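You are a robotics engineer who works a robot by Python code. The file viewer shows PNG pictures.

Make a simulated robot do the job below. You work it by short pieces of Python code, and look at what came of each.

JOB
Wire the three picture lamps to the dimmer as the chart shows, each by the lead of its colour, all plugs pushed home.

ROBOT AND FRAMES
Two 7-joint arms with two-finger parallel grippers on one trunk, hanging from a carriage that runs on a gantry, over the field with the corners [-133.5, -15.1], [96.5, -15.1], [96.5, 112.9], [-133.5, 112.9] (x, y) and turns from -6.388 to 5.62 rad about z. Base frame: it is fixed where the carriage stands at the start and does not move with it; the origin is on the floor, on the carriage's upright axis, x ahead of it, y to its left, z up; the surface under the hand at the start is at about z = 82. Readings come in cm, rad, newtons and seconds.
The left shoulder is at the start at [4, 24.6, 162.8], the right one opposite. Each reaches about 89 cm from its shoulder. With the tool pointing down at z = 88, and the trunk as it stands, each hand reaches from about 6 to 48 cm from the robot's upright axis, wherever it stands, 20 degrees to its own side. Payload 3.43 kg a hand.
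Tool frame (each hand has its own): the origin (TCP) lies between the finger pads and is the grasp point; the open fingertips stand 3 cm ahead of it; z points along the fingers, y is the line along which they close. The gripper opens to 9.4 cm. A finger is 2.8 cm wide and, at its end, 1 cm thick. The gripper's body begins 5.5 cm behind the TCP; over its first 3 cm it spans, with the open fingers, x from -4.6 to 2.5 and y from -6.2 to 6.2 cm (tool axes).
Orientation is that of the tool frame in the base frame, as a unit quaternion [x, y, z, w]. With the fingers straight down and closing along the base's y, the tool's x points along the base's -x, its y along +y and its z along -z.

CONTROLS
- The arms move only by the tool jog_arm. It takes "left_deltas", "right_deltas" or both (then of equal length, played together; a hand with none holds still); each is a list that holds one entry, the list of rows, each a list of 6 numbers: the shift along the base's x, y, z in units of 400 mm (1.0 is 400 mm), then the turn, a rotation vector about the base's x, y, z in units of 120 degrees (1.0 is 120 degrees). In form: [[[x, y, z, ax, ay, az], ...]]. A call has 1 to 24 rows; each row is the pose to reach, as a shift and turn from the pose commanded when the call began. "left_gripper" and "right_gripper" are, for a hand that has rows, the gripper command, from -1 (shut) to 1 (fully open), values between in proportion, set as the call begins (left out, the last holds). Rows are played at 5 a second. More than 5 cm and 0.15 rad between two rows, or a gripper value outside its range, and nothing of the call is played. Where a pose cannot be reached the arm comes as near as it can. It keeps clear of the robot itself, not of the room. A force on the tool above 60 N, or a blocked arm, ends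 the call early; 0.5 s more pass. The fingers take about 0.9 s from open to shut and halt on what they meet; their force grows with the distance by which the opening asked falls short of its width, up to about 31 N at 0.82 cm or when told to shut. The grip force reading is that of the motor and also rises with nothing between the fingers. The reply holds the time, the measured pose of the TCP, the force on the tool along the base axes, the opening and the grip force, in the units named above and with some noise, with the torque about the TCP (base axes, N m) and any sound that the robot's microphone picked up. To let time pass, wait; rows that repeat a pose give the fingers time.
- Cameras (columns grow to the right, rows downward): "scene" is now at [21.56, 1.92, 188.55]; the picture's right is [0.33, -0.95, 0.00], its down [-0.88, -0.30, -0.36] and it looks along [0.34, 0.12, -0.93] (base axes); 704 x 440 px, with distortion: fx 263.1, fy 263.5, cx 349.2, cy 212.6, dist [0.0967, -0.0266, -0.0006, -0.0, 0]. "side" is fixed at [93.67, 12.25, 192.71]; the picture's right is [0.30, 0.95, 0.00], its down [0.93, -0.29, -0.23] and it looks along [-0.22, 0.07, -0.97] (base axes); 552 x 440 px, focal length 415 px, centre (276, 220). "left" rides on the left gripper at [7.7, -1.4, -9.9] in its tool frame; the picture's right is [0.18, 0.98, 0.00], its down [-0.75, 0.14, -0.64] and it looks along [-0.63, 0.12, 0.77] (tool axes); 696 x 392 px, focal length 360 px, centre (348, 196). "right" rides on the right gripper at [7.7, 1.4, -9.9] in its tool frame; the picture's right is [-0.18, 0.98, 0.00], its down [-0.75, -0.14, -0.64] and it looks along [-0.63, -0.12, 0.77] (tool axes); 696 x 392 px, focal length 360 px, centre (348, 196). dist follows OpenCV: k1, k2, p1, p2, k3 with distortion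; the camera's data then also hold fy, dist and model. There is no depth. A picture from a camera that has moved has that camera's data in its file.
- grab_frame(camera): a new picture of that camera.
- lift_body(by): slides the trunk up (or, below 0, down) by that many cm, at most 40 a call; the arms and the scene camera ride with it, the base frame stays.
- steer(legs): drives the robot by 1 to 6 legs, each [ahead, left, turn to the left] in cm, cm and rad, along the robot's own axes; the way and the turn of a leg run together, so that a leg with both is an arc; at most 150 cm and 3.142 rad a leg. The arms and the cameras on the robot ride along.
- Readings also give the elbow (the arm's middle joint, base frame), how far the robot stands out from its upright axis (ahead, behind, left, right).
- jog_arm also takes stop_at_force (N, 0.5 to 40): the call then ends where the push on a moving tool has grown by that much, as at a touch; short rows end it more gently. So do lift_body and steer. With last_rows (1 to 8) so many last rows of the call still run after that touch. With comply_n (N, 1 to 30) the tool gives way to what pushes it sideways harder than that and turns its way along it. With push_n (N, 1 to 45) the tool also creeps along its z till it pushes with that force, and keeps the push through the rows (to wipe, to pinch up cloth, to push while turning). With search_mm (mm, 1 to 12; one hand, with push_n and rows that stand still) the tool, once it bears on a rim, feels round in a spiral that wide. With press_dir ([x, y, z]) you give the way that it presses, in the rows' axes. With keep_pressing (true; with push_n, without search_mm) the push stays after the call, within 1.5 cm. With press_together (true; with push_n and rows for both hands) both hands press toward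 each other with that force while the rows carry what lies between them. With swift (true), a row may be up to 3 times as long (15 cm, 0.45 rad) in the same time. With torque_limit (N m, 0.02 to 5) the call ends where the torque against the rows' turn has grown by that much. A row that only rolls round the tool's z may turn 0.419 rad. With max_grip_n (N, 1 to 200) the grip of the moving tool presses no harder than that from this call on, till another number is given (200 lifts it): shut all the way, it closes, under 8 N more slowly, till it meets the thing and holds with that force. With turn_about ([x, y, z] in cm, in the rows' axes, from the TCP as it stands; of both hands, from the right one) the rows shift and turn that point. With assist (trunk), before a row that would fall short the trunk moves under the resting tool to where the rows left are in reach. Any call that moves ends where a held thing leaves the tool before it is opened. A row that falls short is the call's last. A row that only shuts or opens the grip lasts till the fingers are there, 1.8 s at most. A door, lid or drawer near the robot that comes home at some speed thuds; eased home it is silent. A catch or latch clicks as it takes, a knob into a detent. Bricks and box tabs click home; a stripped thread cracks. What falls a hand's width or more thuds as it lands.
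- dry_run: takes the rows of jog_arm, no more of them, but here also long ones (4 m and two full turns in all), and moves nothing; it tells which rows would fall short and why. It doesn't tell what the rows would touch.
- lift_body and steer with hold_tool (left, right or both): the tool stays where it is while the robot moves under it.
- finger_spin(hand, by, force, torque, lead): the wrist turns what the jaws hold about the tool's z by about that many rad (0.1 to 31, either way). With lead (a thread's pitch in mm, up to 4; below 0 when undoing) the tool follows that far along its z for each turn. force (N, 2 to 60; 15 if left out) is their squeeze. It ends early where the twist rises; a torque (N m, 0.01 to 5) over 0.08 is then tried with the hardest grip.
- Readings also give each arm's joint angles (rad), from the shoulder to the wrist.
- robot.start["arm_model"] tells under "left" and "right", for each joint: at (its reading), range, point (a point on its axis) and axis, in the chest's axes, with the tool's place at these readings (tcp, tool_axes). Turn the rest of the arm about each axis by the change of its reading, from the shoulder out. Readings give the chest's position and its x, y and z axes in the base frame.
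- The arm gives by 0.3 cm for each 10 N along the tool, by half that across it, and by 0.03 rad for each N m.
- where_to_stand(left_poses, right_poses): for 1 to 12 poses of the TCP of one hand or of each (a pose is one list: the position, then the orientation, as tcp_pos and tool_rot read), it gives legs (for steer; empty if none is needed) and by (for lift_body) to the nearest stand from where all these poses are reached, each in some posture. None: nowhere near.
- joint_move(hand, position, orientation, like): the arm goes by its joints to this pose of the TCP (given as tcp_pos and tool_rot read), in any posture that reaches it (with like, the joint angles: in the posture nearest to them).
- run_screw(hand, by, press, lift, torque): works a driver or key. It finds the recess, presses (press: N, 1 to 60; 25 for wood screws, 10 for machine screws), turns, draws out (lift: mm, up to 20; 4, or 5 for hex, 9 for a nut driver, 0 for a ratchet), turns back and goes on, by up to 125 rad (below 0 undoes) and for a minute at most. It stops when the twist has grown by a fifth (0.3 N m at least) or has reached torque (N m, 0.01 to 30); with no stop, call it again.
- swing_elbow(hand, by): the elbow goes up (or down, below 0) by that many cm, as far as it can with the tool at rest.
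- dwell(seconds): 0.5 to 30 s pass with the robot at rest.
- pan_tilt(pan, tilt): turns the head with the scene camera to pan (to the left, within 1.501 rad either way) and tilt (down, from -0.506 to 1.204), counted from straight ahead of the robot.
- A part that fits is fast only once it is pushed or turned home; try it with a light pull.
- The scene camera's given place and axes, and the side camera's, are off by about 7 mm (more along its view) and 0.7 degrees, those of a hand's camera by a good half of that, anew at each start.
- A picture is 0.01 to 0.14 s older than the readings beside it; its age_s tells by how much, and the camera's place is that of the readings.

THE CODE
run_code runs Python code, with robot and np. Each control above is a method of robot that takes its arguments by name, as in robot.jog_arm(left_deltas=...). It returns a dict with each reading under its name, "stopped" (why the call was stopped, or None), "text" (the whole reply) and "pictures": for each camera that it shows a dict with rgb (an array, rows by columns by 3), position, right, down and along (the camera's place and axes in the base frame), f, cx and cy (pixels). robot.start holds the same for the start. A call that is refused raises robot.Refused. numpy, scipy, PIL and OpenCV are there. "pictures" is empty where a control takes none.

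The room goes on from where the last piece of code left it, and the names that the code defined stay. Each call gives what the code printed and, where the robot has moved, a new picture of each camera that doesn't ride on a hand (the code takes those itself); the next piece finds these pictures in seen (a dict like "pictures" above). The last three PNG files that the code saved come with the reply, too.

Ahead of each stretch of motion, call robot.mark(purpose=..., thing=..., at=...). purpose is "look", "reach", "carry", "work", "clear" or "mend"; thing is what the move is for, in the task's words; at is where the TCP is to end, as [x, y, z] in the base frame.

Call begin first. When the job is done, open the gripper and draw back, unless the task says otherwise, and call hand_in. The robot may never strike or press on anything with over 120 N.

Request:
begin()

```text
The code runs in /workdir/runs/start0.
time_s: 0.0
left_tcp_pos: [36.18, 15.33, 115.74]
left_tool_rot: [-0.001, 1.0, 0.0, -0.001]
left_force: [-0.1, 0.0, -0.4]
left_ft_torque: [0.04, 0.04, -0.02]
left_grip_width: 9.38
left_finger_force: 0.1
left_joint angles: [-0.15, 0.063, -0.304, 1.979, 0.061, -1.817, 0.25]
left_elbow: [1.93, 25.92, 129.04]
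right_tcp_pos: [37.35, -12.15, 113.97]
right_tool_rot: [-0.001, 1.0, 0.0, -0.001]
right_force: [0.4, -0.2, -0.3]
right_ft_torque: [0.02, 0.05, -0.01]
right_grip_width: 9.41
right_finger_force: 0.0
right_joint angles: [-0.103, 0.026, -0.339, 1.88, -0.051, -1.773, 0.389]
right_elbow: [3.35, -24.28, 128.93]
trunk travel left (down, up): [-78.1, 0.0]
robot x, y, heading: [-0.14, 0.02, 0.005]
stands out: [42.3, 9.4, 32.1, 30.9]
chest position: [0.12, -0.02, 162.83]
chest axes: [[1.0, 0.0, 0.0], [0.0, 1.0, 0.0], [0.0, 0.0, 1.0]]
head pan, tilt: [0.333, 1.201]
at 0 s; pictures: scene, side
```

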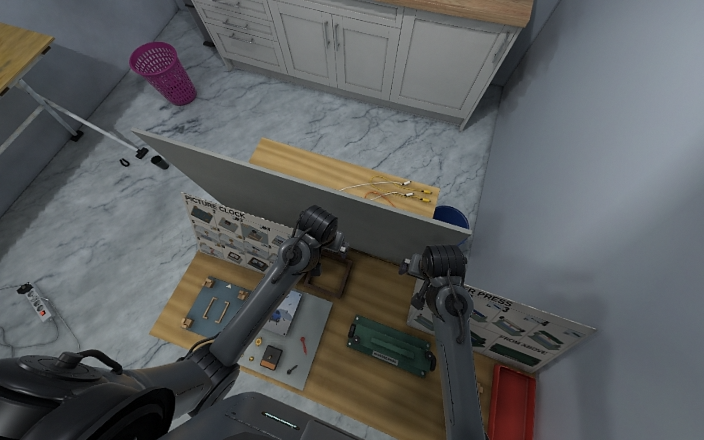

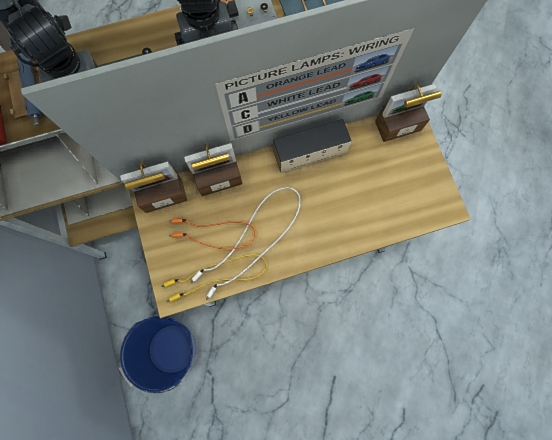

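```python
from PIL import Image
import json
print({k:(v if k!='pictures' else None) for k,v in robot.start.items()})
P=robot.start['pictures']
for k,p in P.items():
    print(k,{a:b for a,b in p.items() if a!='rgb'})
def save(p,name,box=None,s=3):
    im=Image.fromarray(p['rgb'] if isinstance(p,dict) else p)
    if box: im=im.crop(box)
    im=im.resize((int(im.width*s),int(im.height*s)),Image.LANCZOS)
    im.save(name)
save(P['side'],'a.png',(100,10,490,330),4)
save(P['scene'],'b.png',None,2)
```

```text
{'stopped': None, 'text': 'time_s: 0.0\nleft_tcp_pos: [36.18, 15.33, 115.74]\nleft_tool_rot: [-0.001, 1.0, 0.0, -0.001]\nleft_force: [-0.1, 0.0, -0.4]\nleft_ft_torque: [0.04, 0.04, -0.02]\nleft_grip_width: 9.38\nleft_finger_force: 0.1\nleft_joint angles: [-0.15, 0.063, -0.304, 1.979, 0.061, -1.817, 0.25]\nleft_elbow: [1.93, 25.92, 129.04]\nright_tcp_pos: [37.35, -12.15, 113.97]\nright_tool_rot: [-0.001, 1.0, 0.0, -0.001]\nright_force: [0.4, -0.2, -0.3]\nright_ft_torque: [0.02, 0.05, -0.01]\nright_grip_width: 9.41\nright_finger_force: 0.0\nright_joint angles: [-0.103, 0.026, -0.339, 1.88, -0.051, -1.773, 0.389]\nright_elbow: [3.35, -24.28, 128.93]\ntrunk travel left (down, up): [-78.1, 0.0]\nrobot x, y, heading: [-0.14, 0.02, 0.005]\nstands out: [42.3, 9.4, 32.1, 30.9]\nchest position: [0.12, -0.02, 162.83]\nchest axes: [[1.0, 0.0, 0.0], [0.0, 1.0, 0.0], [0.0, 0.0, 1.0]]\nhead pan, tilt: [0.333, 1.201]', 'time_s': 0.0, 'left_tcp_pos': [36.18, 15.33, 115.74], 'left_tool_rot': [-0.001, 1.0, 0.0, -0.001], 'left_force': [-0.1, 0.0, -0.4], 'left_ft_torque': [0.04, 0.04, -0.02], 'left_grip_width': 9.38, 'left_finger_force': 0.1, 'left_joint angles': [-0.15, 0.063, -0.304, 1.979, 0.061, -1.817, 0.25], 'left_elbow': [1.93, 25.92, 129.04], 'right_tcp_pos': [37.35, -12.15, 113.97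], 'right_tool_rot': [-0.001, 1.0, 0.0, -0.001], 'right_force': [0.4, -0.2, -0.3], 'right_ft_torque': [0.02, 0.05, -0.01], 'right_grip_width': 9.41, 'right_finger_force': 0.0, 'right_joint angles': [-0.103, 0.026, -0.339, 1.88, -0.051, -1.773, 0.389], 'right_elbow': [3.35, -24.28, 128.93], 'trunk travel left (down, up)': [-78.1, 0.0], 'robot x, y, heading': [-0.14, 0.02, 0.005], 'stands out': [42.3, 9.4, 32.1, 30.9], 'chest position': [0.12, -0.02, 162.83], 'chest axes': [[1.0, 0.0, 0.0], [0.0, 1.0, 0.0], [0.0, 0.0, 1.0]], 'head pan, tilt': [0.333, 1.201], 'pictures': None, 'arm_model': {'left': {'at': [-0.1501, 0.06336, -0.30334, 1.97938, 0.06178, -1.81759, 0.24923], 'range': [[-1.15192, 2.96706], [-0.40143, 2.56563], [-2.56563, 2.56563], [0.03491, 2.51327], [-1.46608, 1.46608], [-2.00713, 2.00713], [-3.00197, 3.00197]], 'point': [[4.0, 17.32, 0.0], [4.0, 24.62, 0.0], [2.48, 25.26, -10.03], [1.89, 25.83, -33.93], [28.74, 17.19, -30.06], [36.09, 15.32, -28.15], [36.09, 15.32, -33.65]], 'axis': [[0.0, -1.0, 0.0], [0.9888, 0.0, -0.1495], [0.1492, -0.0633, 0.9868], [-0.3044, -0.9524, -0.0151], [-0.2368, 0.0603, 0.9697], [-0.2468, -0.9691, 0.0], [0.0, 0.0, 1.0]], 'slides': [False, False, False, False, False, False, False], 'tcp': [36.09, 15.32, -47.15], 'tool_axes': [[-1.0, 0.0001, 0.0], [0.0001, 1.0, 0.0], [0.0, 0.0, -1.0]]}, 'right': {'at': [-0.10332, 0.02531, -0.33807, 1.87972, -0.05149, -1.77395, 0.38938], 'range': [[-1.15192, 2.96706], [-0.40143, 2.56563], [-2.56563, 2.56563], [0.03491, 2.51327], [-1.46608, 1.46608], [-2.00713, 2.00713], [-3.00197, 3.00197]], 'point': [[4.0, -17.32, 0.0], [4.0, -24.62, 0.0], [2.95, -24.88, -10.1], [3.44, -24.44, -34.02], [30.19, -15.04, -31.37], [37.27, -12.14, -29.8], [37.27, -12.14, -35.3]], 'axis': [[0.0, -1.0, 0.0], [-0.9947, 0.0, 0.1032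], [-0.1031, -0.0254, -0.9943], [0.3324, -0.9431, -0.0104], [0.1867, 0.0766, -0.9794], [0.3795, -0.9252, 0.0], [0.0001, 0.0001, -1.0]], 'slides': [False, False, False, False, False, False, False], 'tcp': [37.27, -12.14, -48.8], 'tool_axes': [[-1.0, 0.0, -0.0001], [0.0, 1.0, 0.0001], [0.0001, 0.0001, -1.0]]}}}
scene {'position': array([ 21.56,   1.92, 188.55]), 'right': array([ 0.3265, -0.9452,  0.    ]), 'down': array([-0.8809, -0.3044, -0.3624]), 'along': array([ 0.3425,  0.1183, -0.932 ]), 'f': 263.1, 'cx': 349.2, 'cy': 212.6, 'fy': 263.5, 'dist': array([ 0.0967, -0.0266, -0.0006, -0.    ,  0.    ]), 'model': 'radial', 'age_s': 0.028}
right {'position': array([ 29.4 , -10.84, 123.9 ]), 'right': array([ 1.827e-01,  9.832e-01, -2.000e-04]), 'down': array([ 0.7546, -0.1401,  0.641 ]), 'along': array([ 0.6303, -0.1173, -0.7675]), 'f': 360.1, 'cx': 348.0, 'cy': 196.0, 'age_s': 0.04}
left {'position': array([ 28.41,  13.88, 125.53]), 'right': array([-1.848e-01,  9.828e-01,  1.000e-04]), 'down': array([0.7542, 0.1418, 0.6412]), 'along': array([ 0.6301,  0.1185, -0.7674]), 'f': 360.1, 'cx': 348.0, 'cy': 196.0, 'age_s': 0.025}
side {'position': array([ 93.67,  12.25, 192.71]), 'right': array([0.3023, 0.9532, 0.    ]), 'down': array([ 0.9283, -0.2943, -0.2274]), 'along': array([-0.2168,  0.0687, -0.9738]), 'f': 415.2, 'cx': 276.0, 'cy': 220.0, 'age_s': 0.102}
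at 0 s; pictures: a.png, b.png
```

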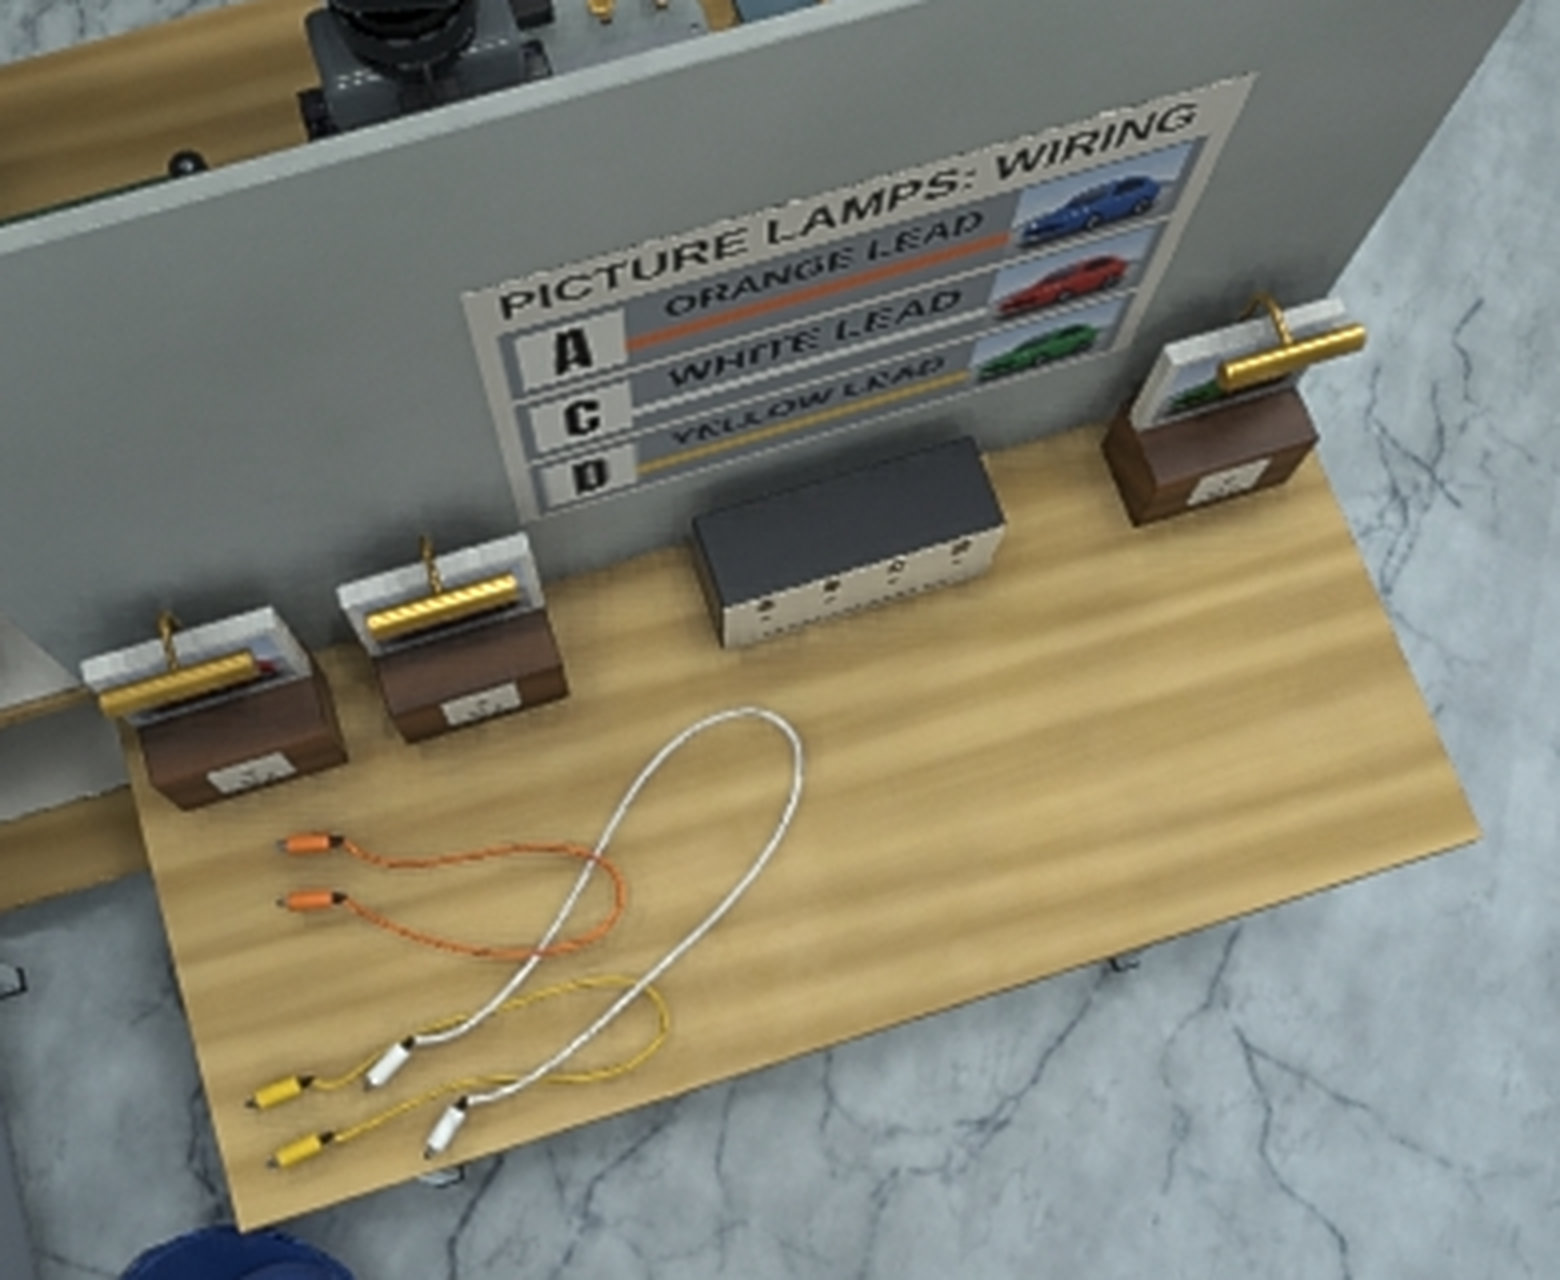

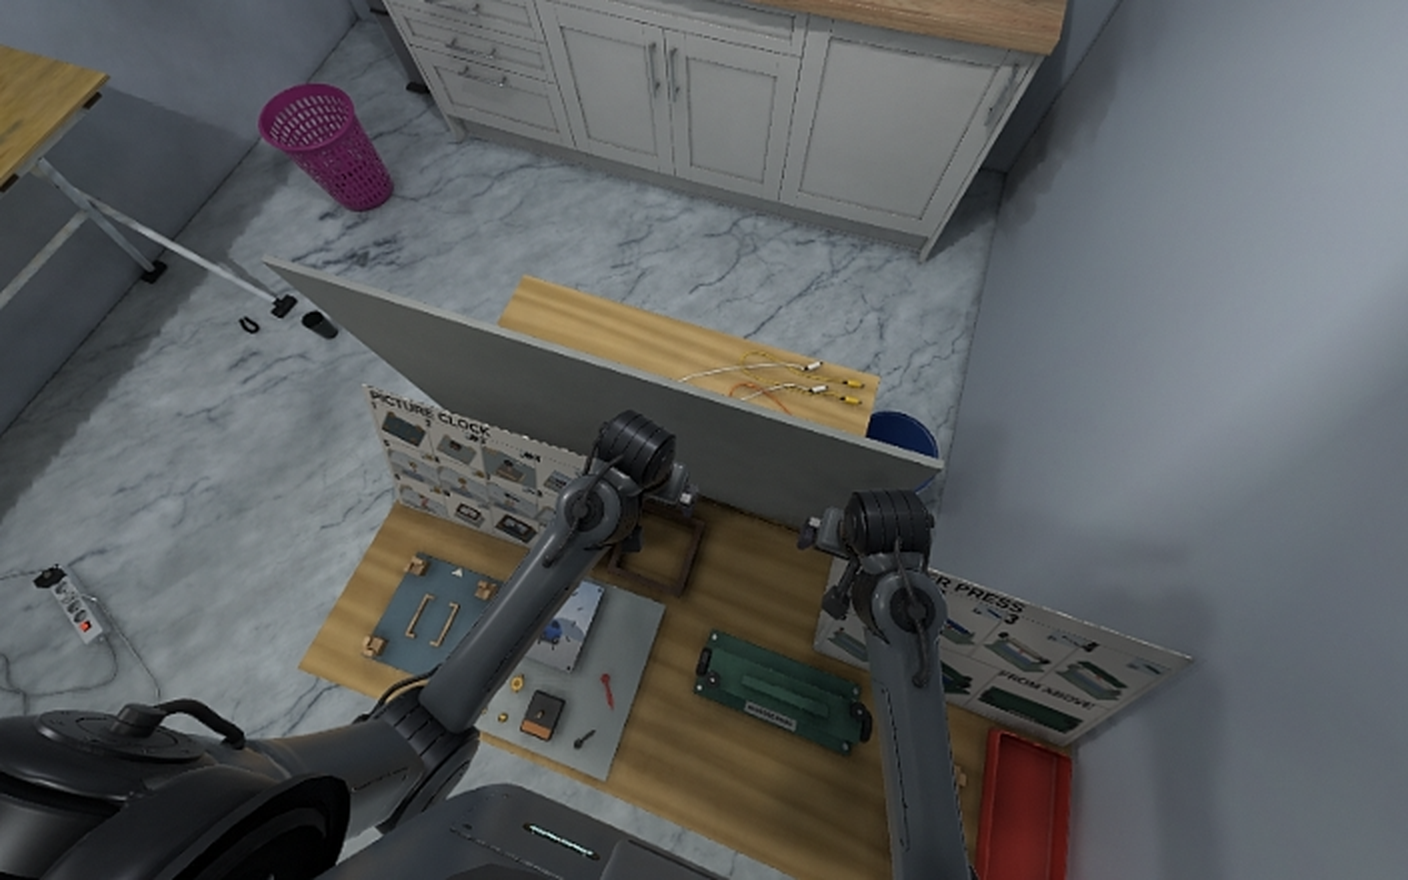

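```python
import cv2
from scipy.spatial.transform import Rotation as R
def ray(p,u,v):
    f=p['f']; fy=p.get('fy',f)
    if 'dist' in p and p['dist'] is not None:
        K=np.array([[f,0,p['cx']],[0,fy,p['cy']],[0,0,1.]])
        x,y=cv2.undistortPoints(np.array([[[u,v]]],float),K,np.array(p['dist'],float)).ravel()
    else:
        x=(u-p['cx'])/f; y=(v-p['cy'])/fy
    d=np.array(p['along'])+x*np.array(p['right'])+y*np.array(p['down'])
    return np.array(p['position'],float),d/np.linalg.norm(d)
def tri(*obs):
    A=np.zeros((3,3));b=np.zeros(3);rs=[]
    for p,u,v in obs:
        o,d=ray(p,u,v);M=np.eye(3)-np.outer(d,d);A+=M;b+=M@o;rs.append((o,M))
    X=np.linalg.solve(A,b)
    return X,[round(float(np.linalg.norm(M@(X-o))),2) for o,M in rs]
def onz(p,u,v,z):
    o,d=ray(p,u,v);return o+d*(z-o[2])/d[2]
def onx(p,u,v,x):
    o,d=ray(p,u,v);return o+d*(x-o[0])/d[0]
def proj(p,X):
    d=np.array(X,float)-p['position']
    c=np.array([d@p['right'],d@p['down'],d@p['along']])
    x,y=c[0]/c[2],c[1]/c[2]
    if 'dist' in p and p['dist'] is not None:
        k1,k2,p1,p2,k3=p['dist'];r2=x*x+y*y;s=1+k1*r2+k2*r2*r2+k3*r2**3
        x,y=x*s+2*p1*x*y+p2*(r2+2*x*x),y*s+p1*(r2+2*y*y)+2*p2*x*y
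    return np.array([p['cx']+p['f']*x,p['cy']+p.get('fy',p['f'])*y])
np.set_printoptions(precision=2,suppress=True,linewidth=160)
S,D=P['scene'],P['side']
print('table far-left',tri((S,262.5,138),(D,470,219)))
print('table far-right',tri((S,439.5,188),(D,160,317.5)))
print('partition top right',tri((S,471,232),(D,22,87)))
print('yellow plug',tri((S,426.5,191.5),(D,174.5,297.5)), tri((S,425,200),(D,170,283)))
print('white plug',tri((S,407,183.5),(D,211.5,292)), tri((S,409,194.5),(D,197.5,276)))
save(D,'a.png',None,2.5)
save(P['left'],'l.png',None,1.5);save(P['right'],'r.png',None,1.5)
```

```text
table far-left (array([84.87, 70.31, 79.76]), [1.49, 1.49])
table far-right (array([ 84.76, -17.66,  81.85]), [1.1, 1.1])
partition top right (array([ 46.51, -16.86, 132.13]), [0.79, 0.79])
yellow plug (array([ 81.  , -12.64,  82.36]), [1.06, 1.06]) (array([ 76.94, -12.96,  82.04]), [1.12, 1.12])
white plug (array([82.52, -3.35, 81.64]), [1.3, 1.3]) (array([77.36, -5.64, 81.91]), [1.21, 1.21])
at 0 s; pictures: a.png, l.png, r.png
```

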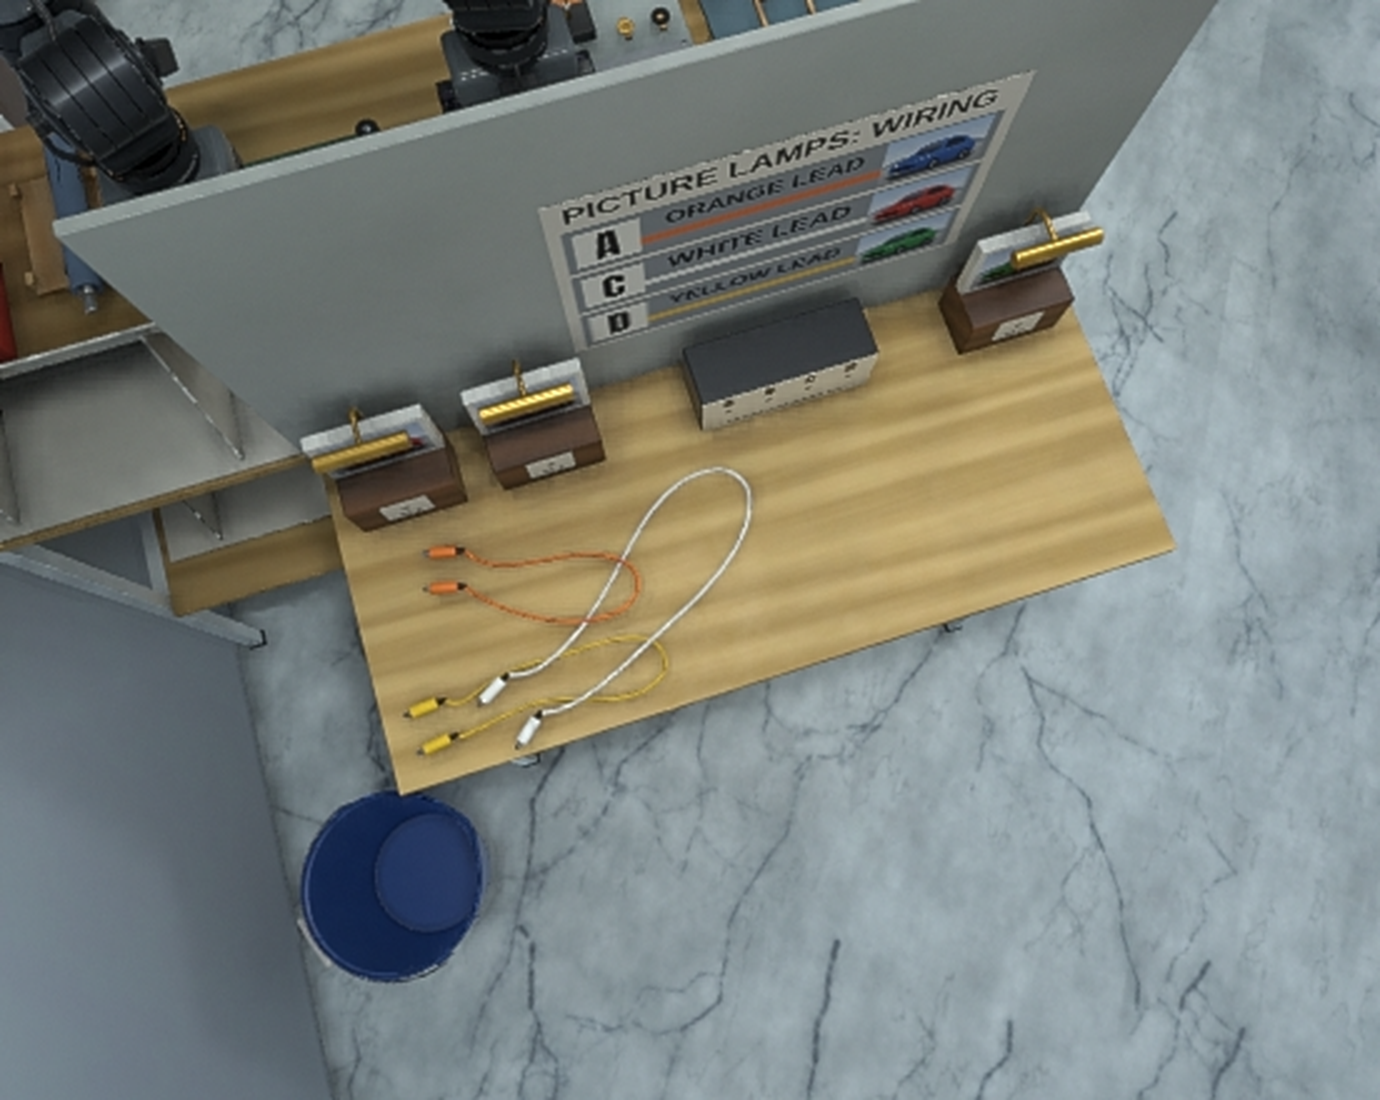

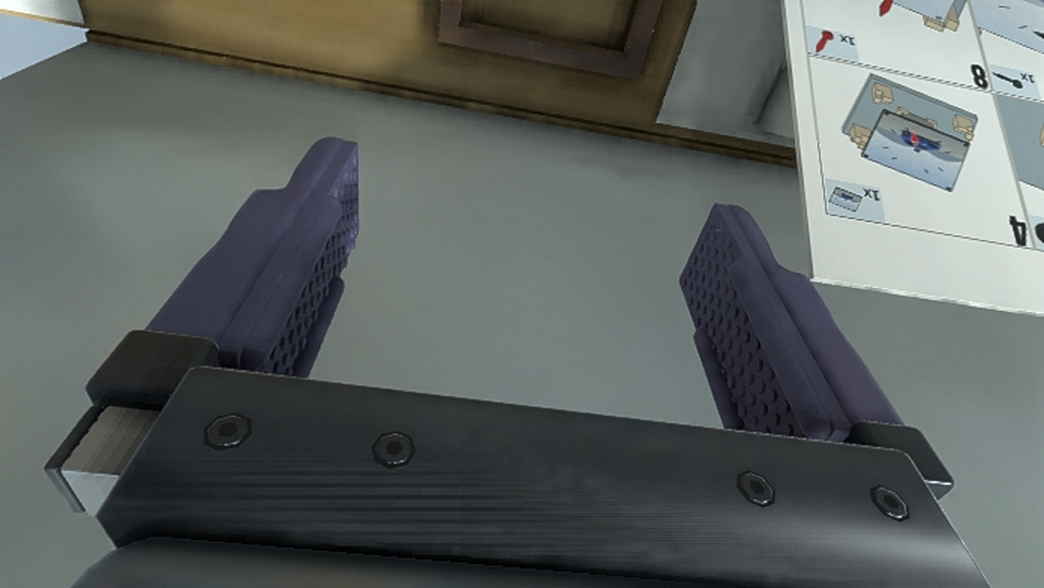

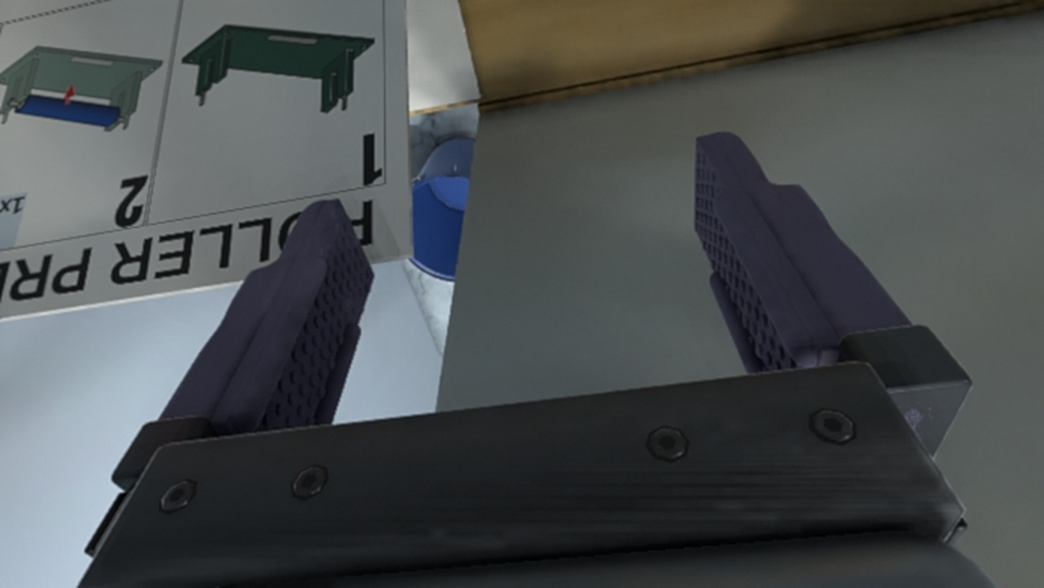

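```python
print('partition left top',onz(S,133,129.5,132), onx(S,133,129.5,46.5))
print('partition bottom left (side)',onx(D,432,80,47.3), onx(D,486,1,47.3))
print('clock sheet top left', onx(S,182,193,44), onz(S,182,193,110), onz(S,198,251,82))
print('near table corner',onz(S,150,333,82))
print('left table corner z75',onz(S,54,38,75),onz(S,54,38,90),'foot',onz(S,143,153,0),onz(S,77,136,0))
print('cabinet foot',onz(S,462,128,0),onz(S,228,69,0))
print('wall right',onz(S,501,87,0),onz(S,476,230,0), onz(D,132,438,0),onz(D,97,262,0))
print('wall left',onz(S,180,12,0),onz(S,0,215,0))
print('basket',onz(S,183,100,0))
for n,uv in dict(tFL=(470,219),tFR=(160,317.5),lampR=(184,211),lampM=(222,190),dimL=(281,171),dimR=(349,151.5),lampG=(403,135),lampGl=(383.5,141),lampGr=(427,128)).items(): print(n,onz(D,*uv,82))
for n,uv in dict(o1=(177,221),o2=(177,235),y1=(170,283),y2=(174.5,297.5),w1=(197.5,276),w2=(211.5,292),wl=(290,187)).items(): print(n,onz(D,*uv,82.8))
save(S,'a.png',(0,0,352,260),4)
```

```text
partition left top [ 45.67  66.83 132.  ] [ 46.5   69.07 130.04]
partition bottom left (side) [47.3  70.86 92.77] [ 47.3   71.39 121.18]
clock sheet top left [44.   80.93 89.33] [ 39.33  64.47 110.  ] [25.38 67.26 82.  ]
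near table corner [-5.25 66.97 82.  ]
left table corner z75 [108.15 206.61  75.  ] [ 96.71 179.57  90.  ] foot [ 85.19 198.42   0.  ] [ 81.64 253.84   0.  ]
cabinet foot [195.46 -39.96   0.  ] [189.01 178.79   0.  ]
wall right [249.16 -63.38   0.  ] [108.3  -66.71  -0.  ] [122.89 -61.16  -0.  ] [ 44.71 -59.67   0.  ]
wall left [238.52 255.81   0.  ] [  8.46 258.25   0.  ]
basket [143.08 197.82   0.  ]
tFL [84.82 70.81 82.  ]
tFR [ 84.7 -16.5  82. ]
lampR [58.94 -3.31 82.  ]
lampM [56.3   8.32 82.  ]
dimL [55.94 25.68 82.  ]
dimR [56.21 45.93 82.  ]
lampG [56.13 62.46 82.  ]
lampGl [56.17 56.45 82.  ]
lampGr [56.2  69.87 82.  ]
o1 [61.34 -5.72 82.8 ]
o2 [65.09 -6.69 82.8 ]
y1 [ 76.98 -11.66  82.8 ]
y2 [ 80.97 -11.46  82.8 ]
w1 [77.39 -4.3  82.8 ]
w2 [82.52 -1.9  82.8 ]
wl [61.42 26.54 82.8 ]
at 0 s; pictures: a.png
```

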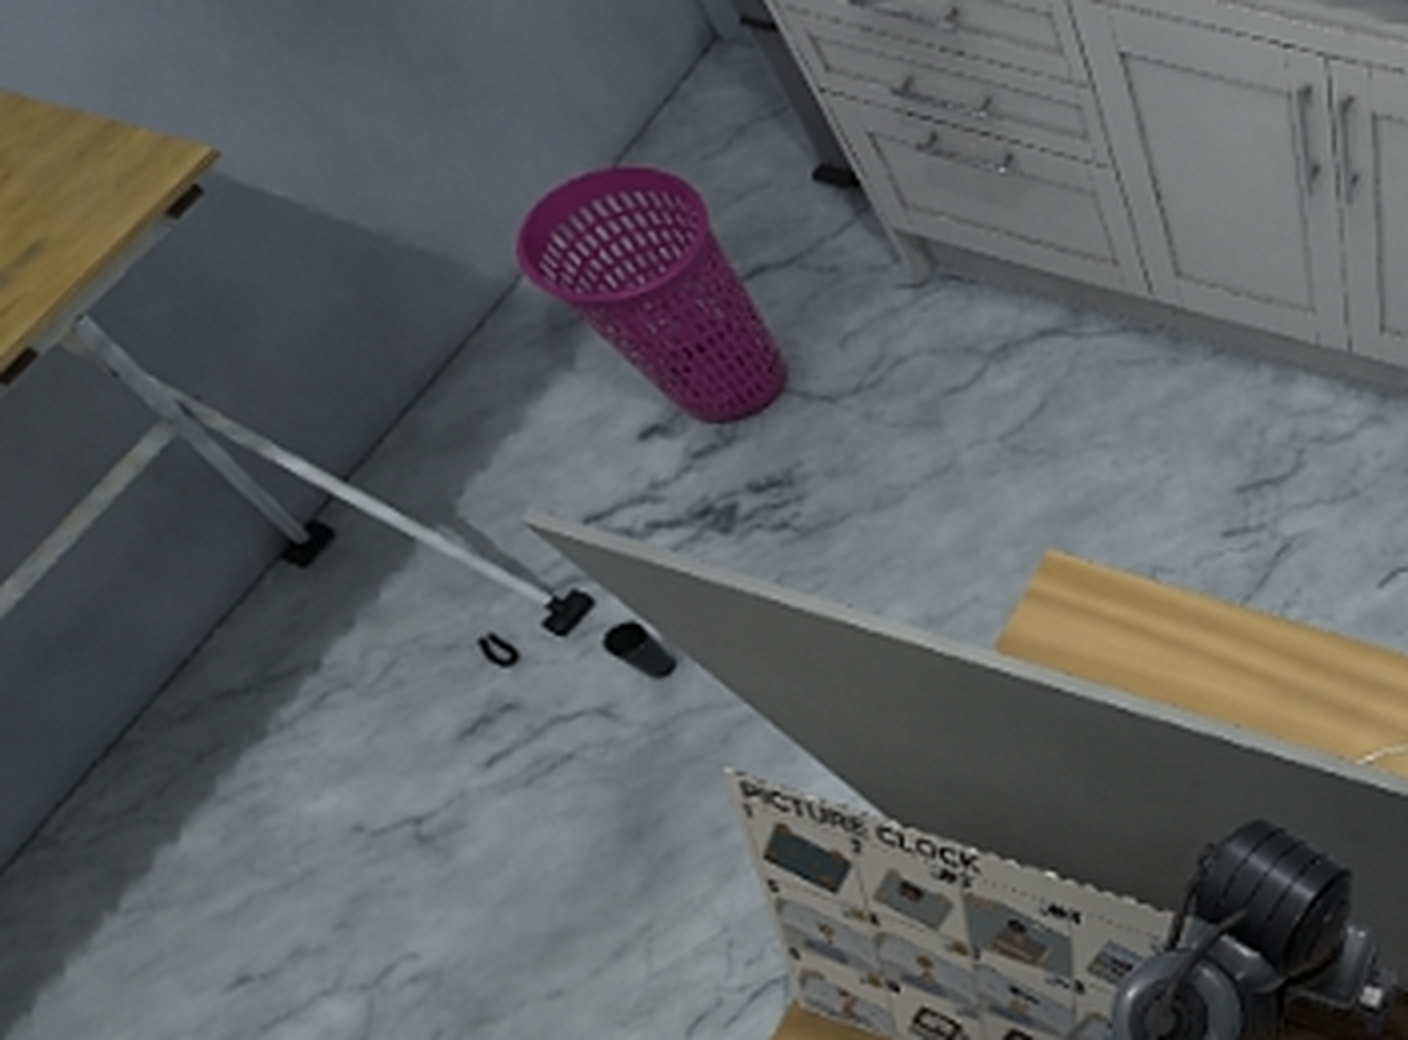

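```python
def grab(cam,n=1):
    ims=[];
    for i in range(n):
        r=robot.grab_frame(camera=cam); p=r['pictures'][cam]; ims.append(p['rgb'].astype(float))
    p=dict(p); p['rgb']=np.clip(np.mean(ims,0),0,255).astype(np.uint8); p['r']={k:v for k,v in r.items() if k not in('pictures','text')}
    return p
D0=grab('side',8)
print(D0['r']['time_s'])
save(D0,'a.png',(150,175,310,315),9)
save(D0,'b.png',(110,130,260,220),10)
save(D0,'c.png',(260,70,450,180),8)
```

```text
Traceback (most recent call last):
  File "code4", line 9, in <module>
    print(D0['r']['time_s'])
          ~~~~~~~^^^^^^^^^^
KeyError: 'time_s'
at 0 s; pictures: none, as the robot has not moved
```

```python
print(D0['r'])
save(D0,'a.png',(150,175,310,315),9)
save(D0,'b.png',(110,130,260,220),10)
save(D0,'c.png',(260,70,450,180),8)
```

```text
{'stopped': None, 'taken': ''}
at 0 s; pictures: a.png, b.png, c.png
```

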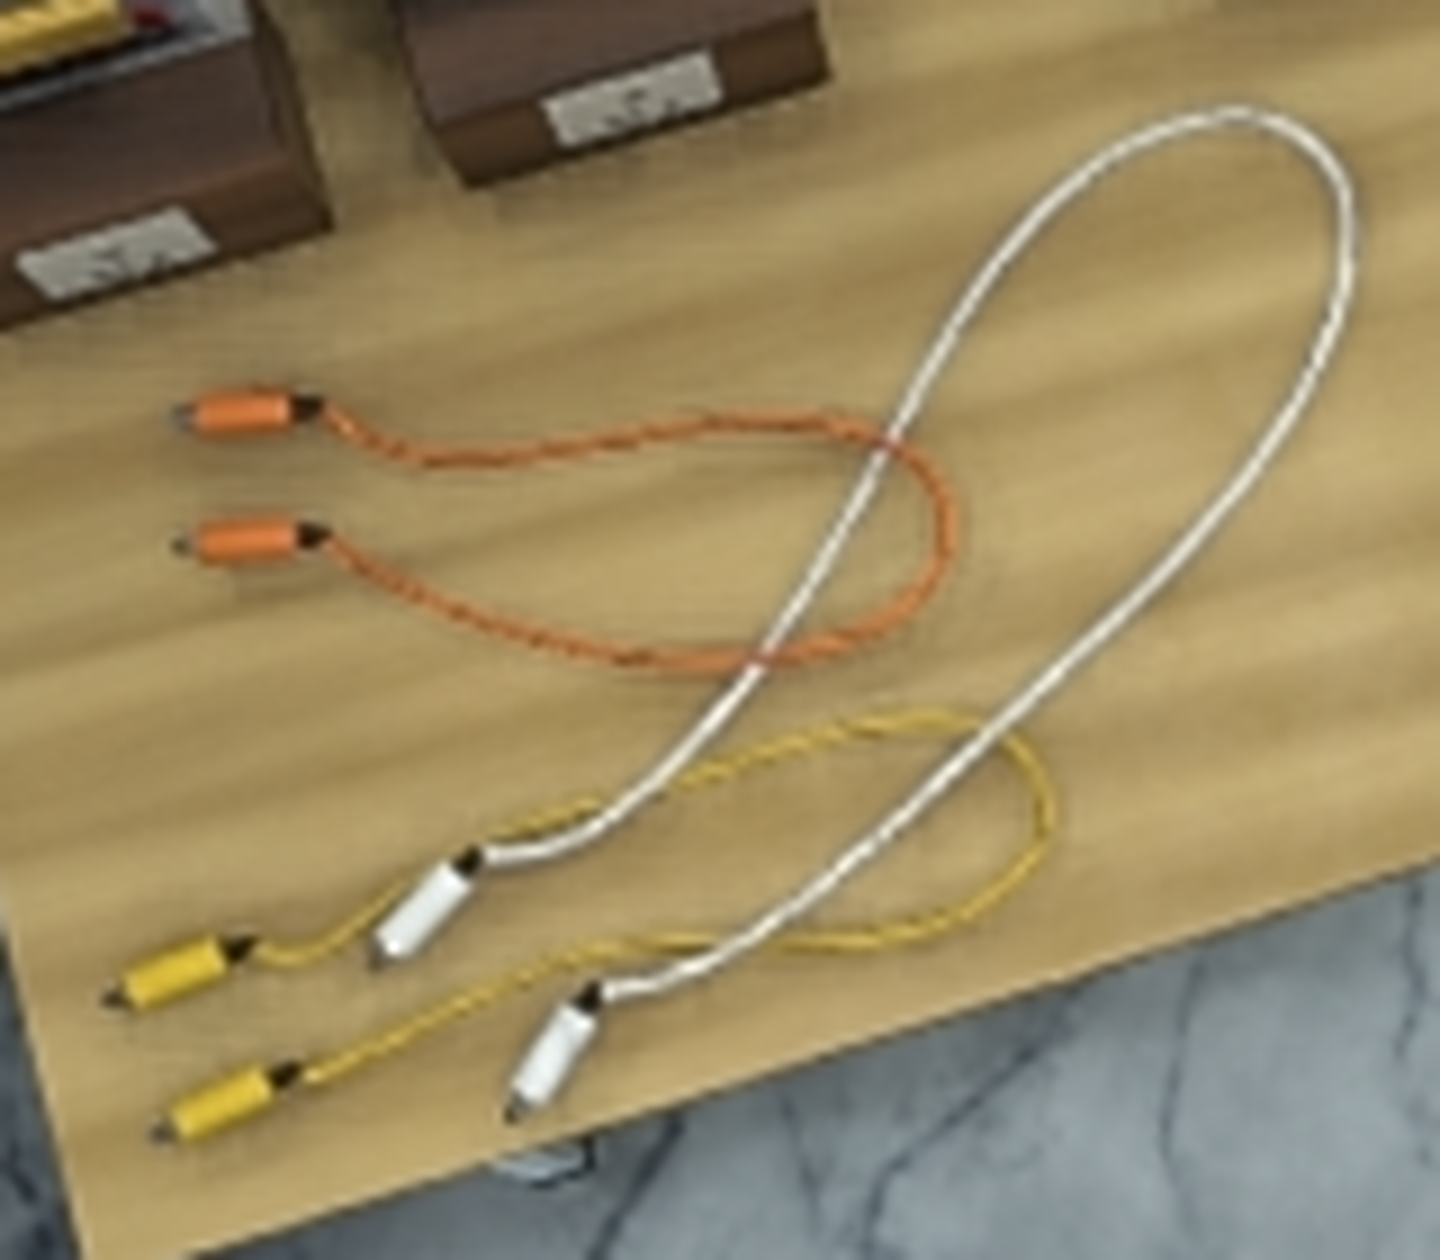

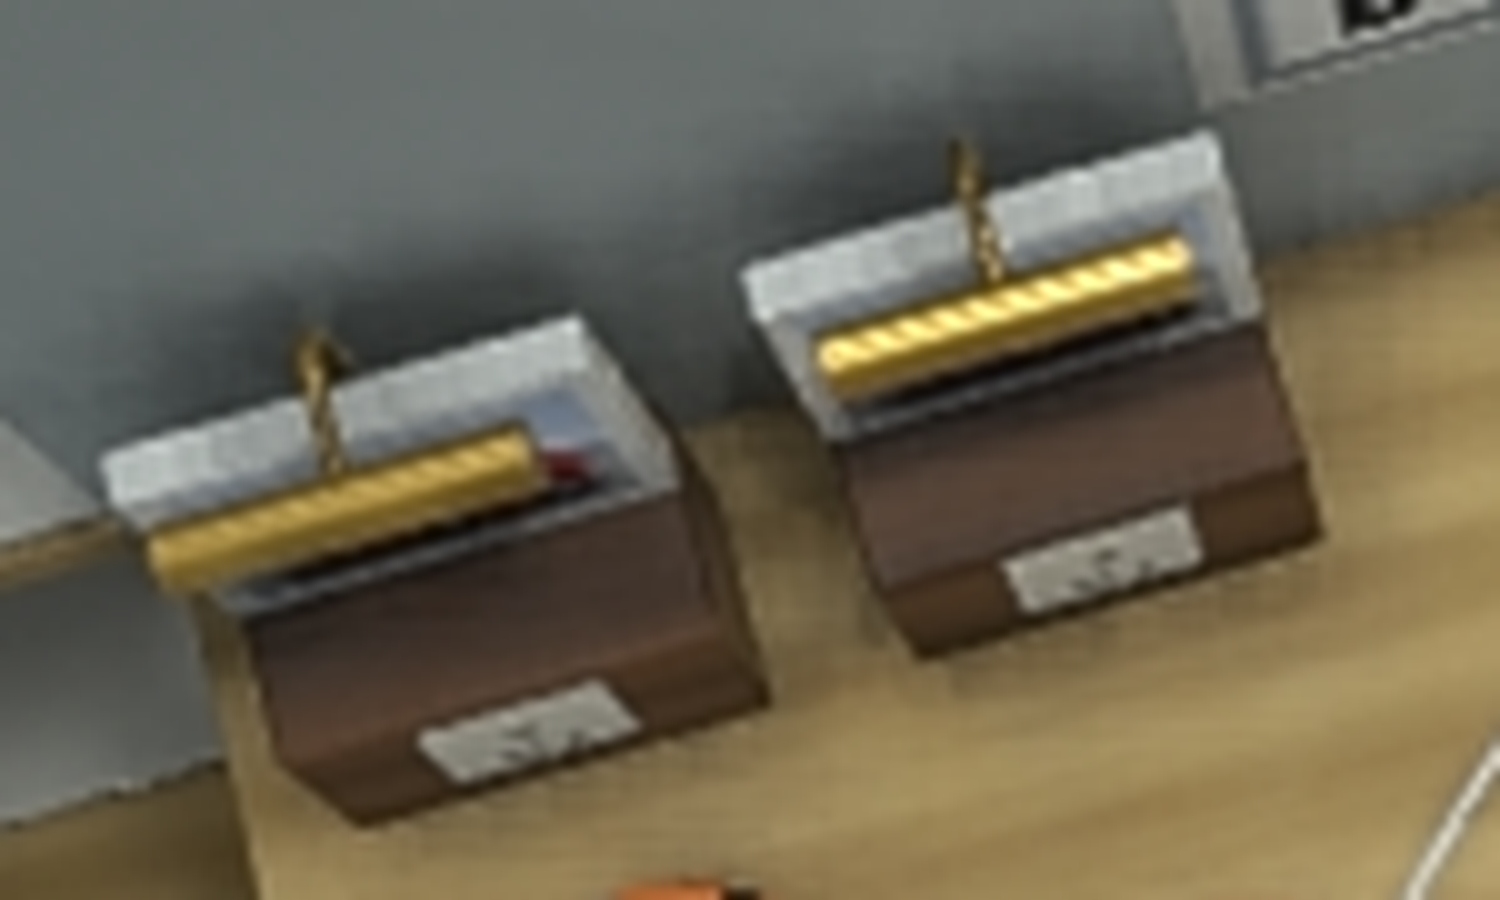

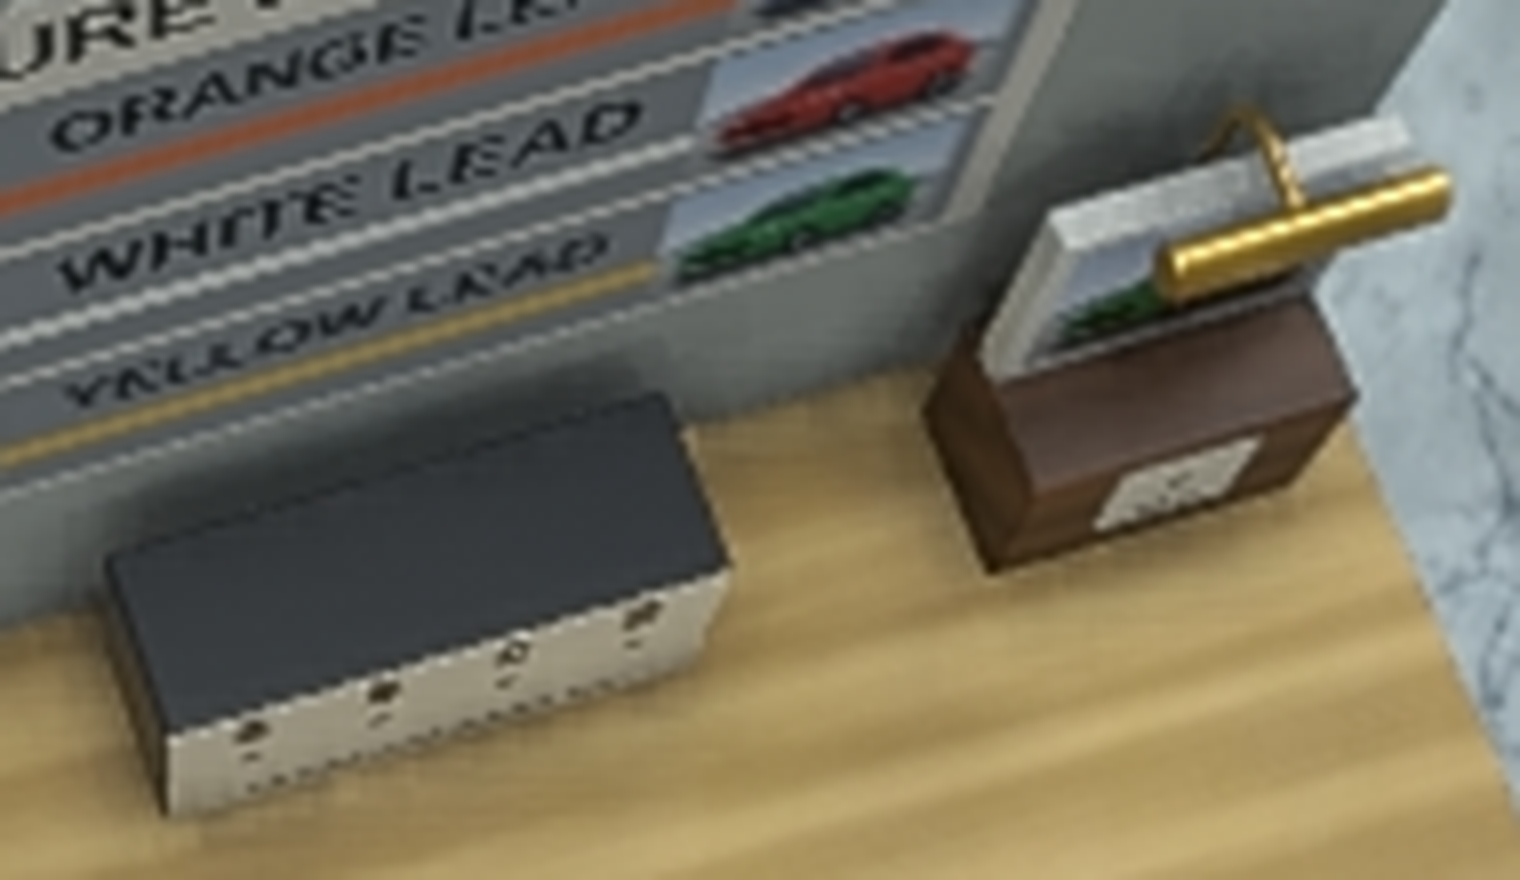

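```python
L0=grab('left',4); R0=grab('right',4)
st=robot.start
def toolcam(p,pos,q):
    Rm=R.from_quat(q).as_matrix(); t=dict(p)
    t['position']=Rm.T@(p['position']-np.array(pos))
    for k in('right','down','along'): t[k]=Rm.T@p[k]
    return t
TL=toolcam(L0,st['left_tcp_pos'],st['left_tool_rot']); TR=toolcam(R0,st['right_tcp_pos'],st['right_tool_rot'])
print({k:TL[k] for k in('position','right','down','along')});print({k:TR[k] for k in('position','right','down','along')})
def ony(p,u,v,y):
    o,d=ray(p,u,v);return o+d*(y-o[1])/d[1]
for uv in [(715,205),(680,283),(722,345),(760,428),(730,262),(800,435)]: print(uv,ony(TL,uv[0]/1.5,uv[1]/1.5,4.69))
for uv in [(358,142),(358,230),(305,375),(268,372),(340,205)]: print(uv,ony(TL,uv[0]/1.5,uv[1]/1.5,-4.69))
save(L0,'a.png',(420,110,620,310),6);save(L0,'b.png',(80,70,280,270),6)
# path check
foot=np.array([[-9.4,-31],[-9.4,32],[10,32],[42.3,22],[42.3,-19],[10,-31]])
def dense(f):
    return np.vstack([np.linspace(f[i],f[(i+1)%len(f)],20) for i in range(len(f))])
FD=dense(foot)
def leg_from(a,b):
    th=b[2]-a[2]; d=np.array(b[:2])-np.array(a[:2]); ang=a[2]+th/2
    c,s=np.cos(ang),np.sin(ang); v=np.array([c*d[0]+s*d[1],-s*d[0]+c*d[1]])
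    if abs(th)>1e-6: v*= (th/2)/np.sin(th/2)
    return [float(v[0]),float(v[1]),float(th)]
def sim(a,legs):
    x,y,h=a;out=[]
    for l in legs:
        m=1e9;xs=[];ys=[]
        for i in range(200):
            hm=h+l[2]/400;x+=(l[0]*np.cos(hm)-l[1]*np.sin(hm))/200;y+=(l[0]*np.sin(hm)+l[1]*np.cos(hm))/200;h+=l[2]/200
            W=FD@np.array([[np.cos(h),np.sin(h)],[-np.sin(h),np.cos(h)]])+[x,y]
            dd=np.hypot(np.maximum(np.abs(W[:,0]-46.5)-1,0),np.maximum(W[:,1]-71.5,0)).min();m=min(m,dd);xs.append(x);ys.append(y)
        print(np.round(l,2),'end',round(x,1),round(y,1),round(h,2),'clear',round(m,1),'xmax',round(max(xs),1),'ymax',round(max(ys),1))
wps=[(-0.14,0.02,0.005),(-10,55,0.005),(10,98,1.2),(80,104,2.1),(95,70,3.1416),(95,15,3.1416)]
sim(wps[0],[leg_from(wps[i],wps[i+1]) for i in range(len(wps)-1)])
```

```text
{'position': array([ 7.79, -1.43, -9.77]), 'right': array([0.18, 0.98, 0.  ]), 'down': array([-0.75,  0.14, -0.64]), 'along': array([-0.63,  0.12,  0.77])}
{'position': array([ 7.97,  1.33, -9.91]), 'right': array([-0.18,  0.98, -0.  ]), 'down': array([-0.75, -0.14, -0.64]), 'along': array([-0.63, -0.12,  0.77])}
(715, 205) [1.71 4.69 2.22]
(680, 283) [-0.79  4.69  2.1 ]
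(722, 345) [-0.08  4.69 -1.04]
(760, 428) [ 0.07  4.69 -3.42]
(730, 262) [1.3  4.69 0.33]
(800, 435) [ 0.98  4.69 -4.22]
(358, 142) [ 0.78 -4.69  4.19]
(358, 230) [-2.05 -4.69  4.08]
(305, 375) [-2.59 -4.69 -1.28]
(268, 372) [-0.49 -4.69 -3.03]
(340, 205) [-0.02 -4.69  2.2 ]
[-9.58 55.03  0.  ] end -10.0 55.0 0.01 clear 3.3 xmax -0.2 ymax 55.0
[43.38 25.59  1.2 ] end 10.0 98.0 1.2 clear 0.0 xmax 10.6 ymax 98.0
[  0.46 -72.68   0.9 ] end 80.0 104.0 2.1 clear 6.7 xmax 80.0 ymax 104.0
[-31.33  23.06   1.04] end 95.0 70.0 3.14 clear 0.0 xmax 95.0 ymax 103.8
[ 0. 55.  0.] end 95.0 15.0 3.14 clear 5.2 xmax 95.0 ymax 69.7
at 0 s; pictures: a.png, b.png
```

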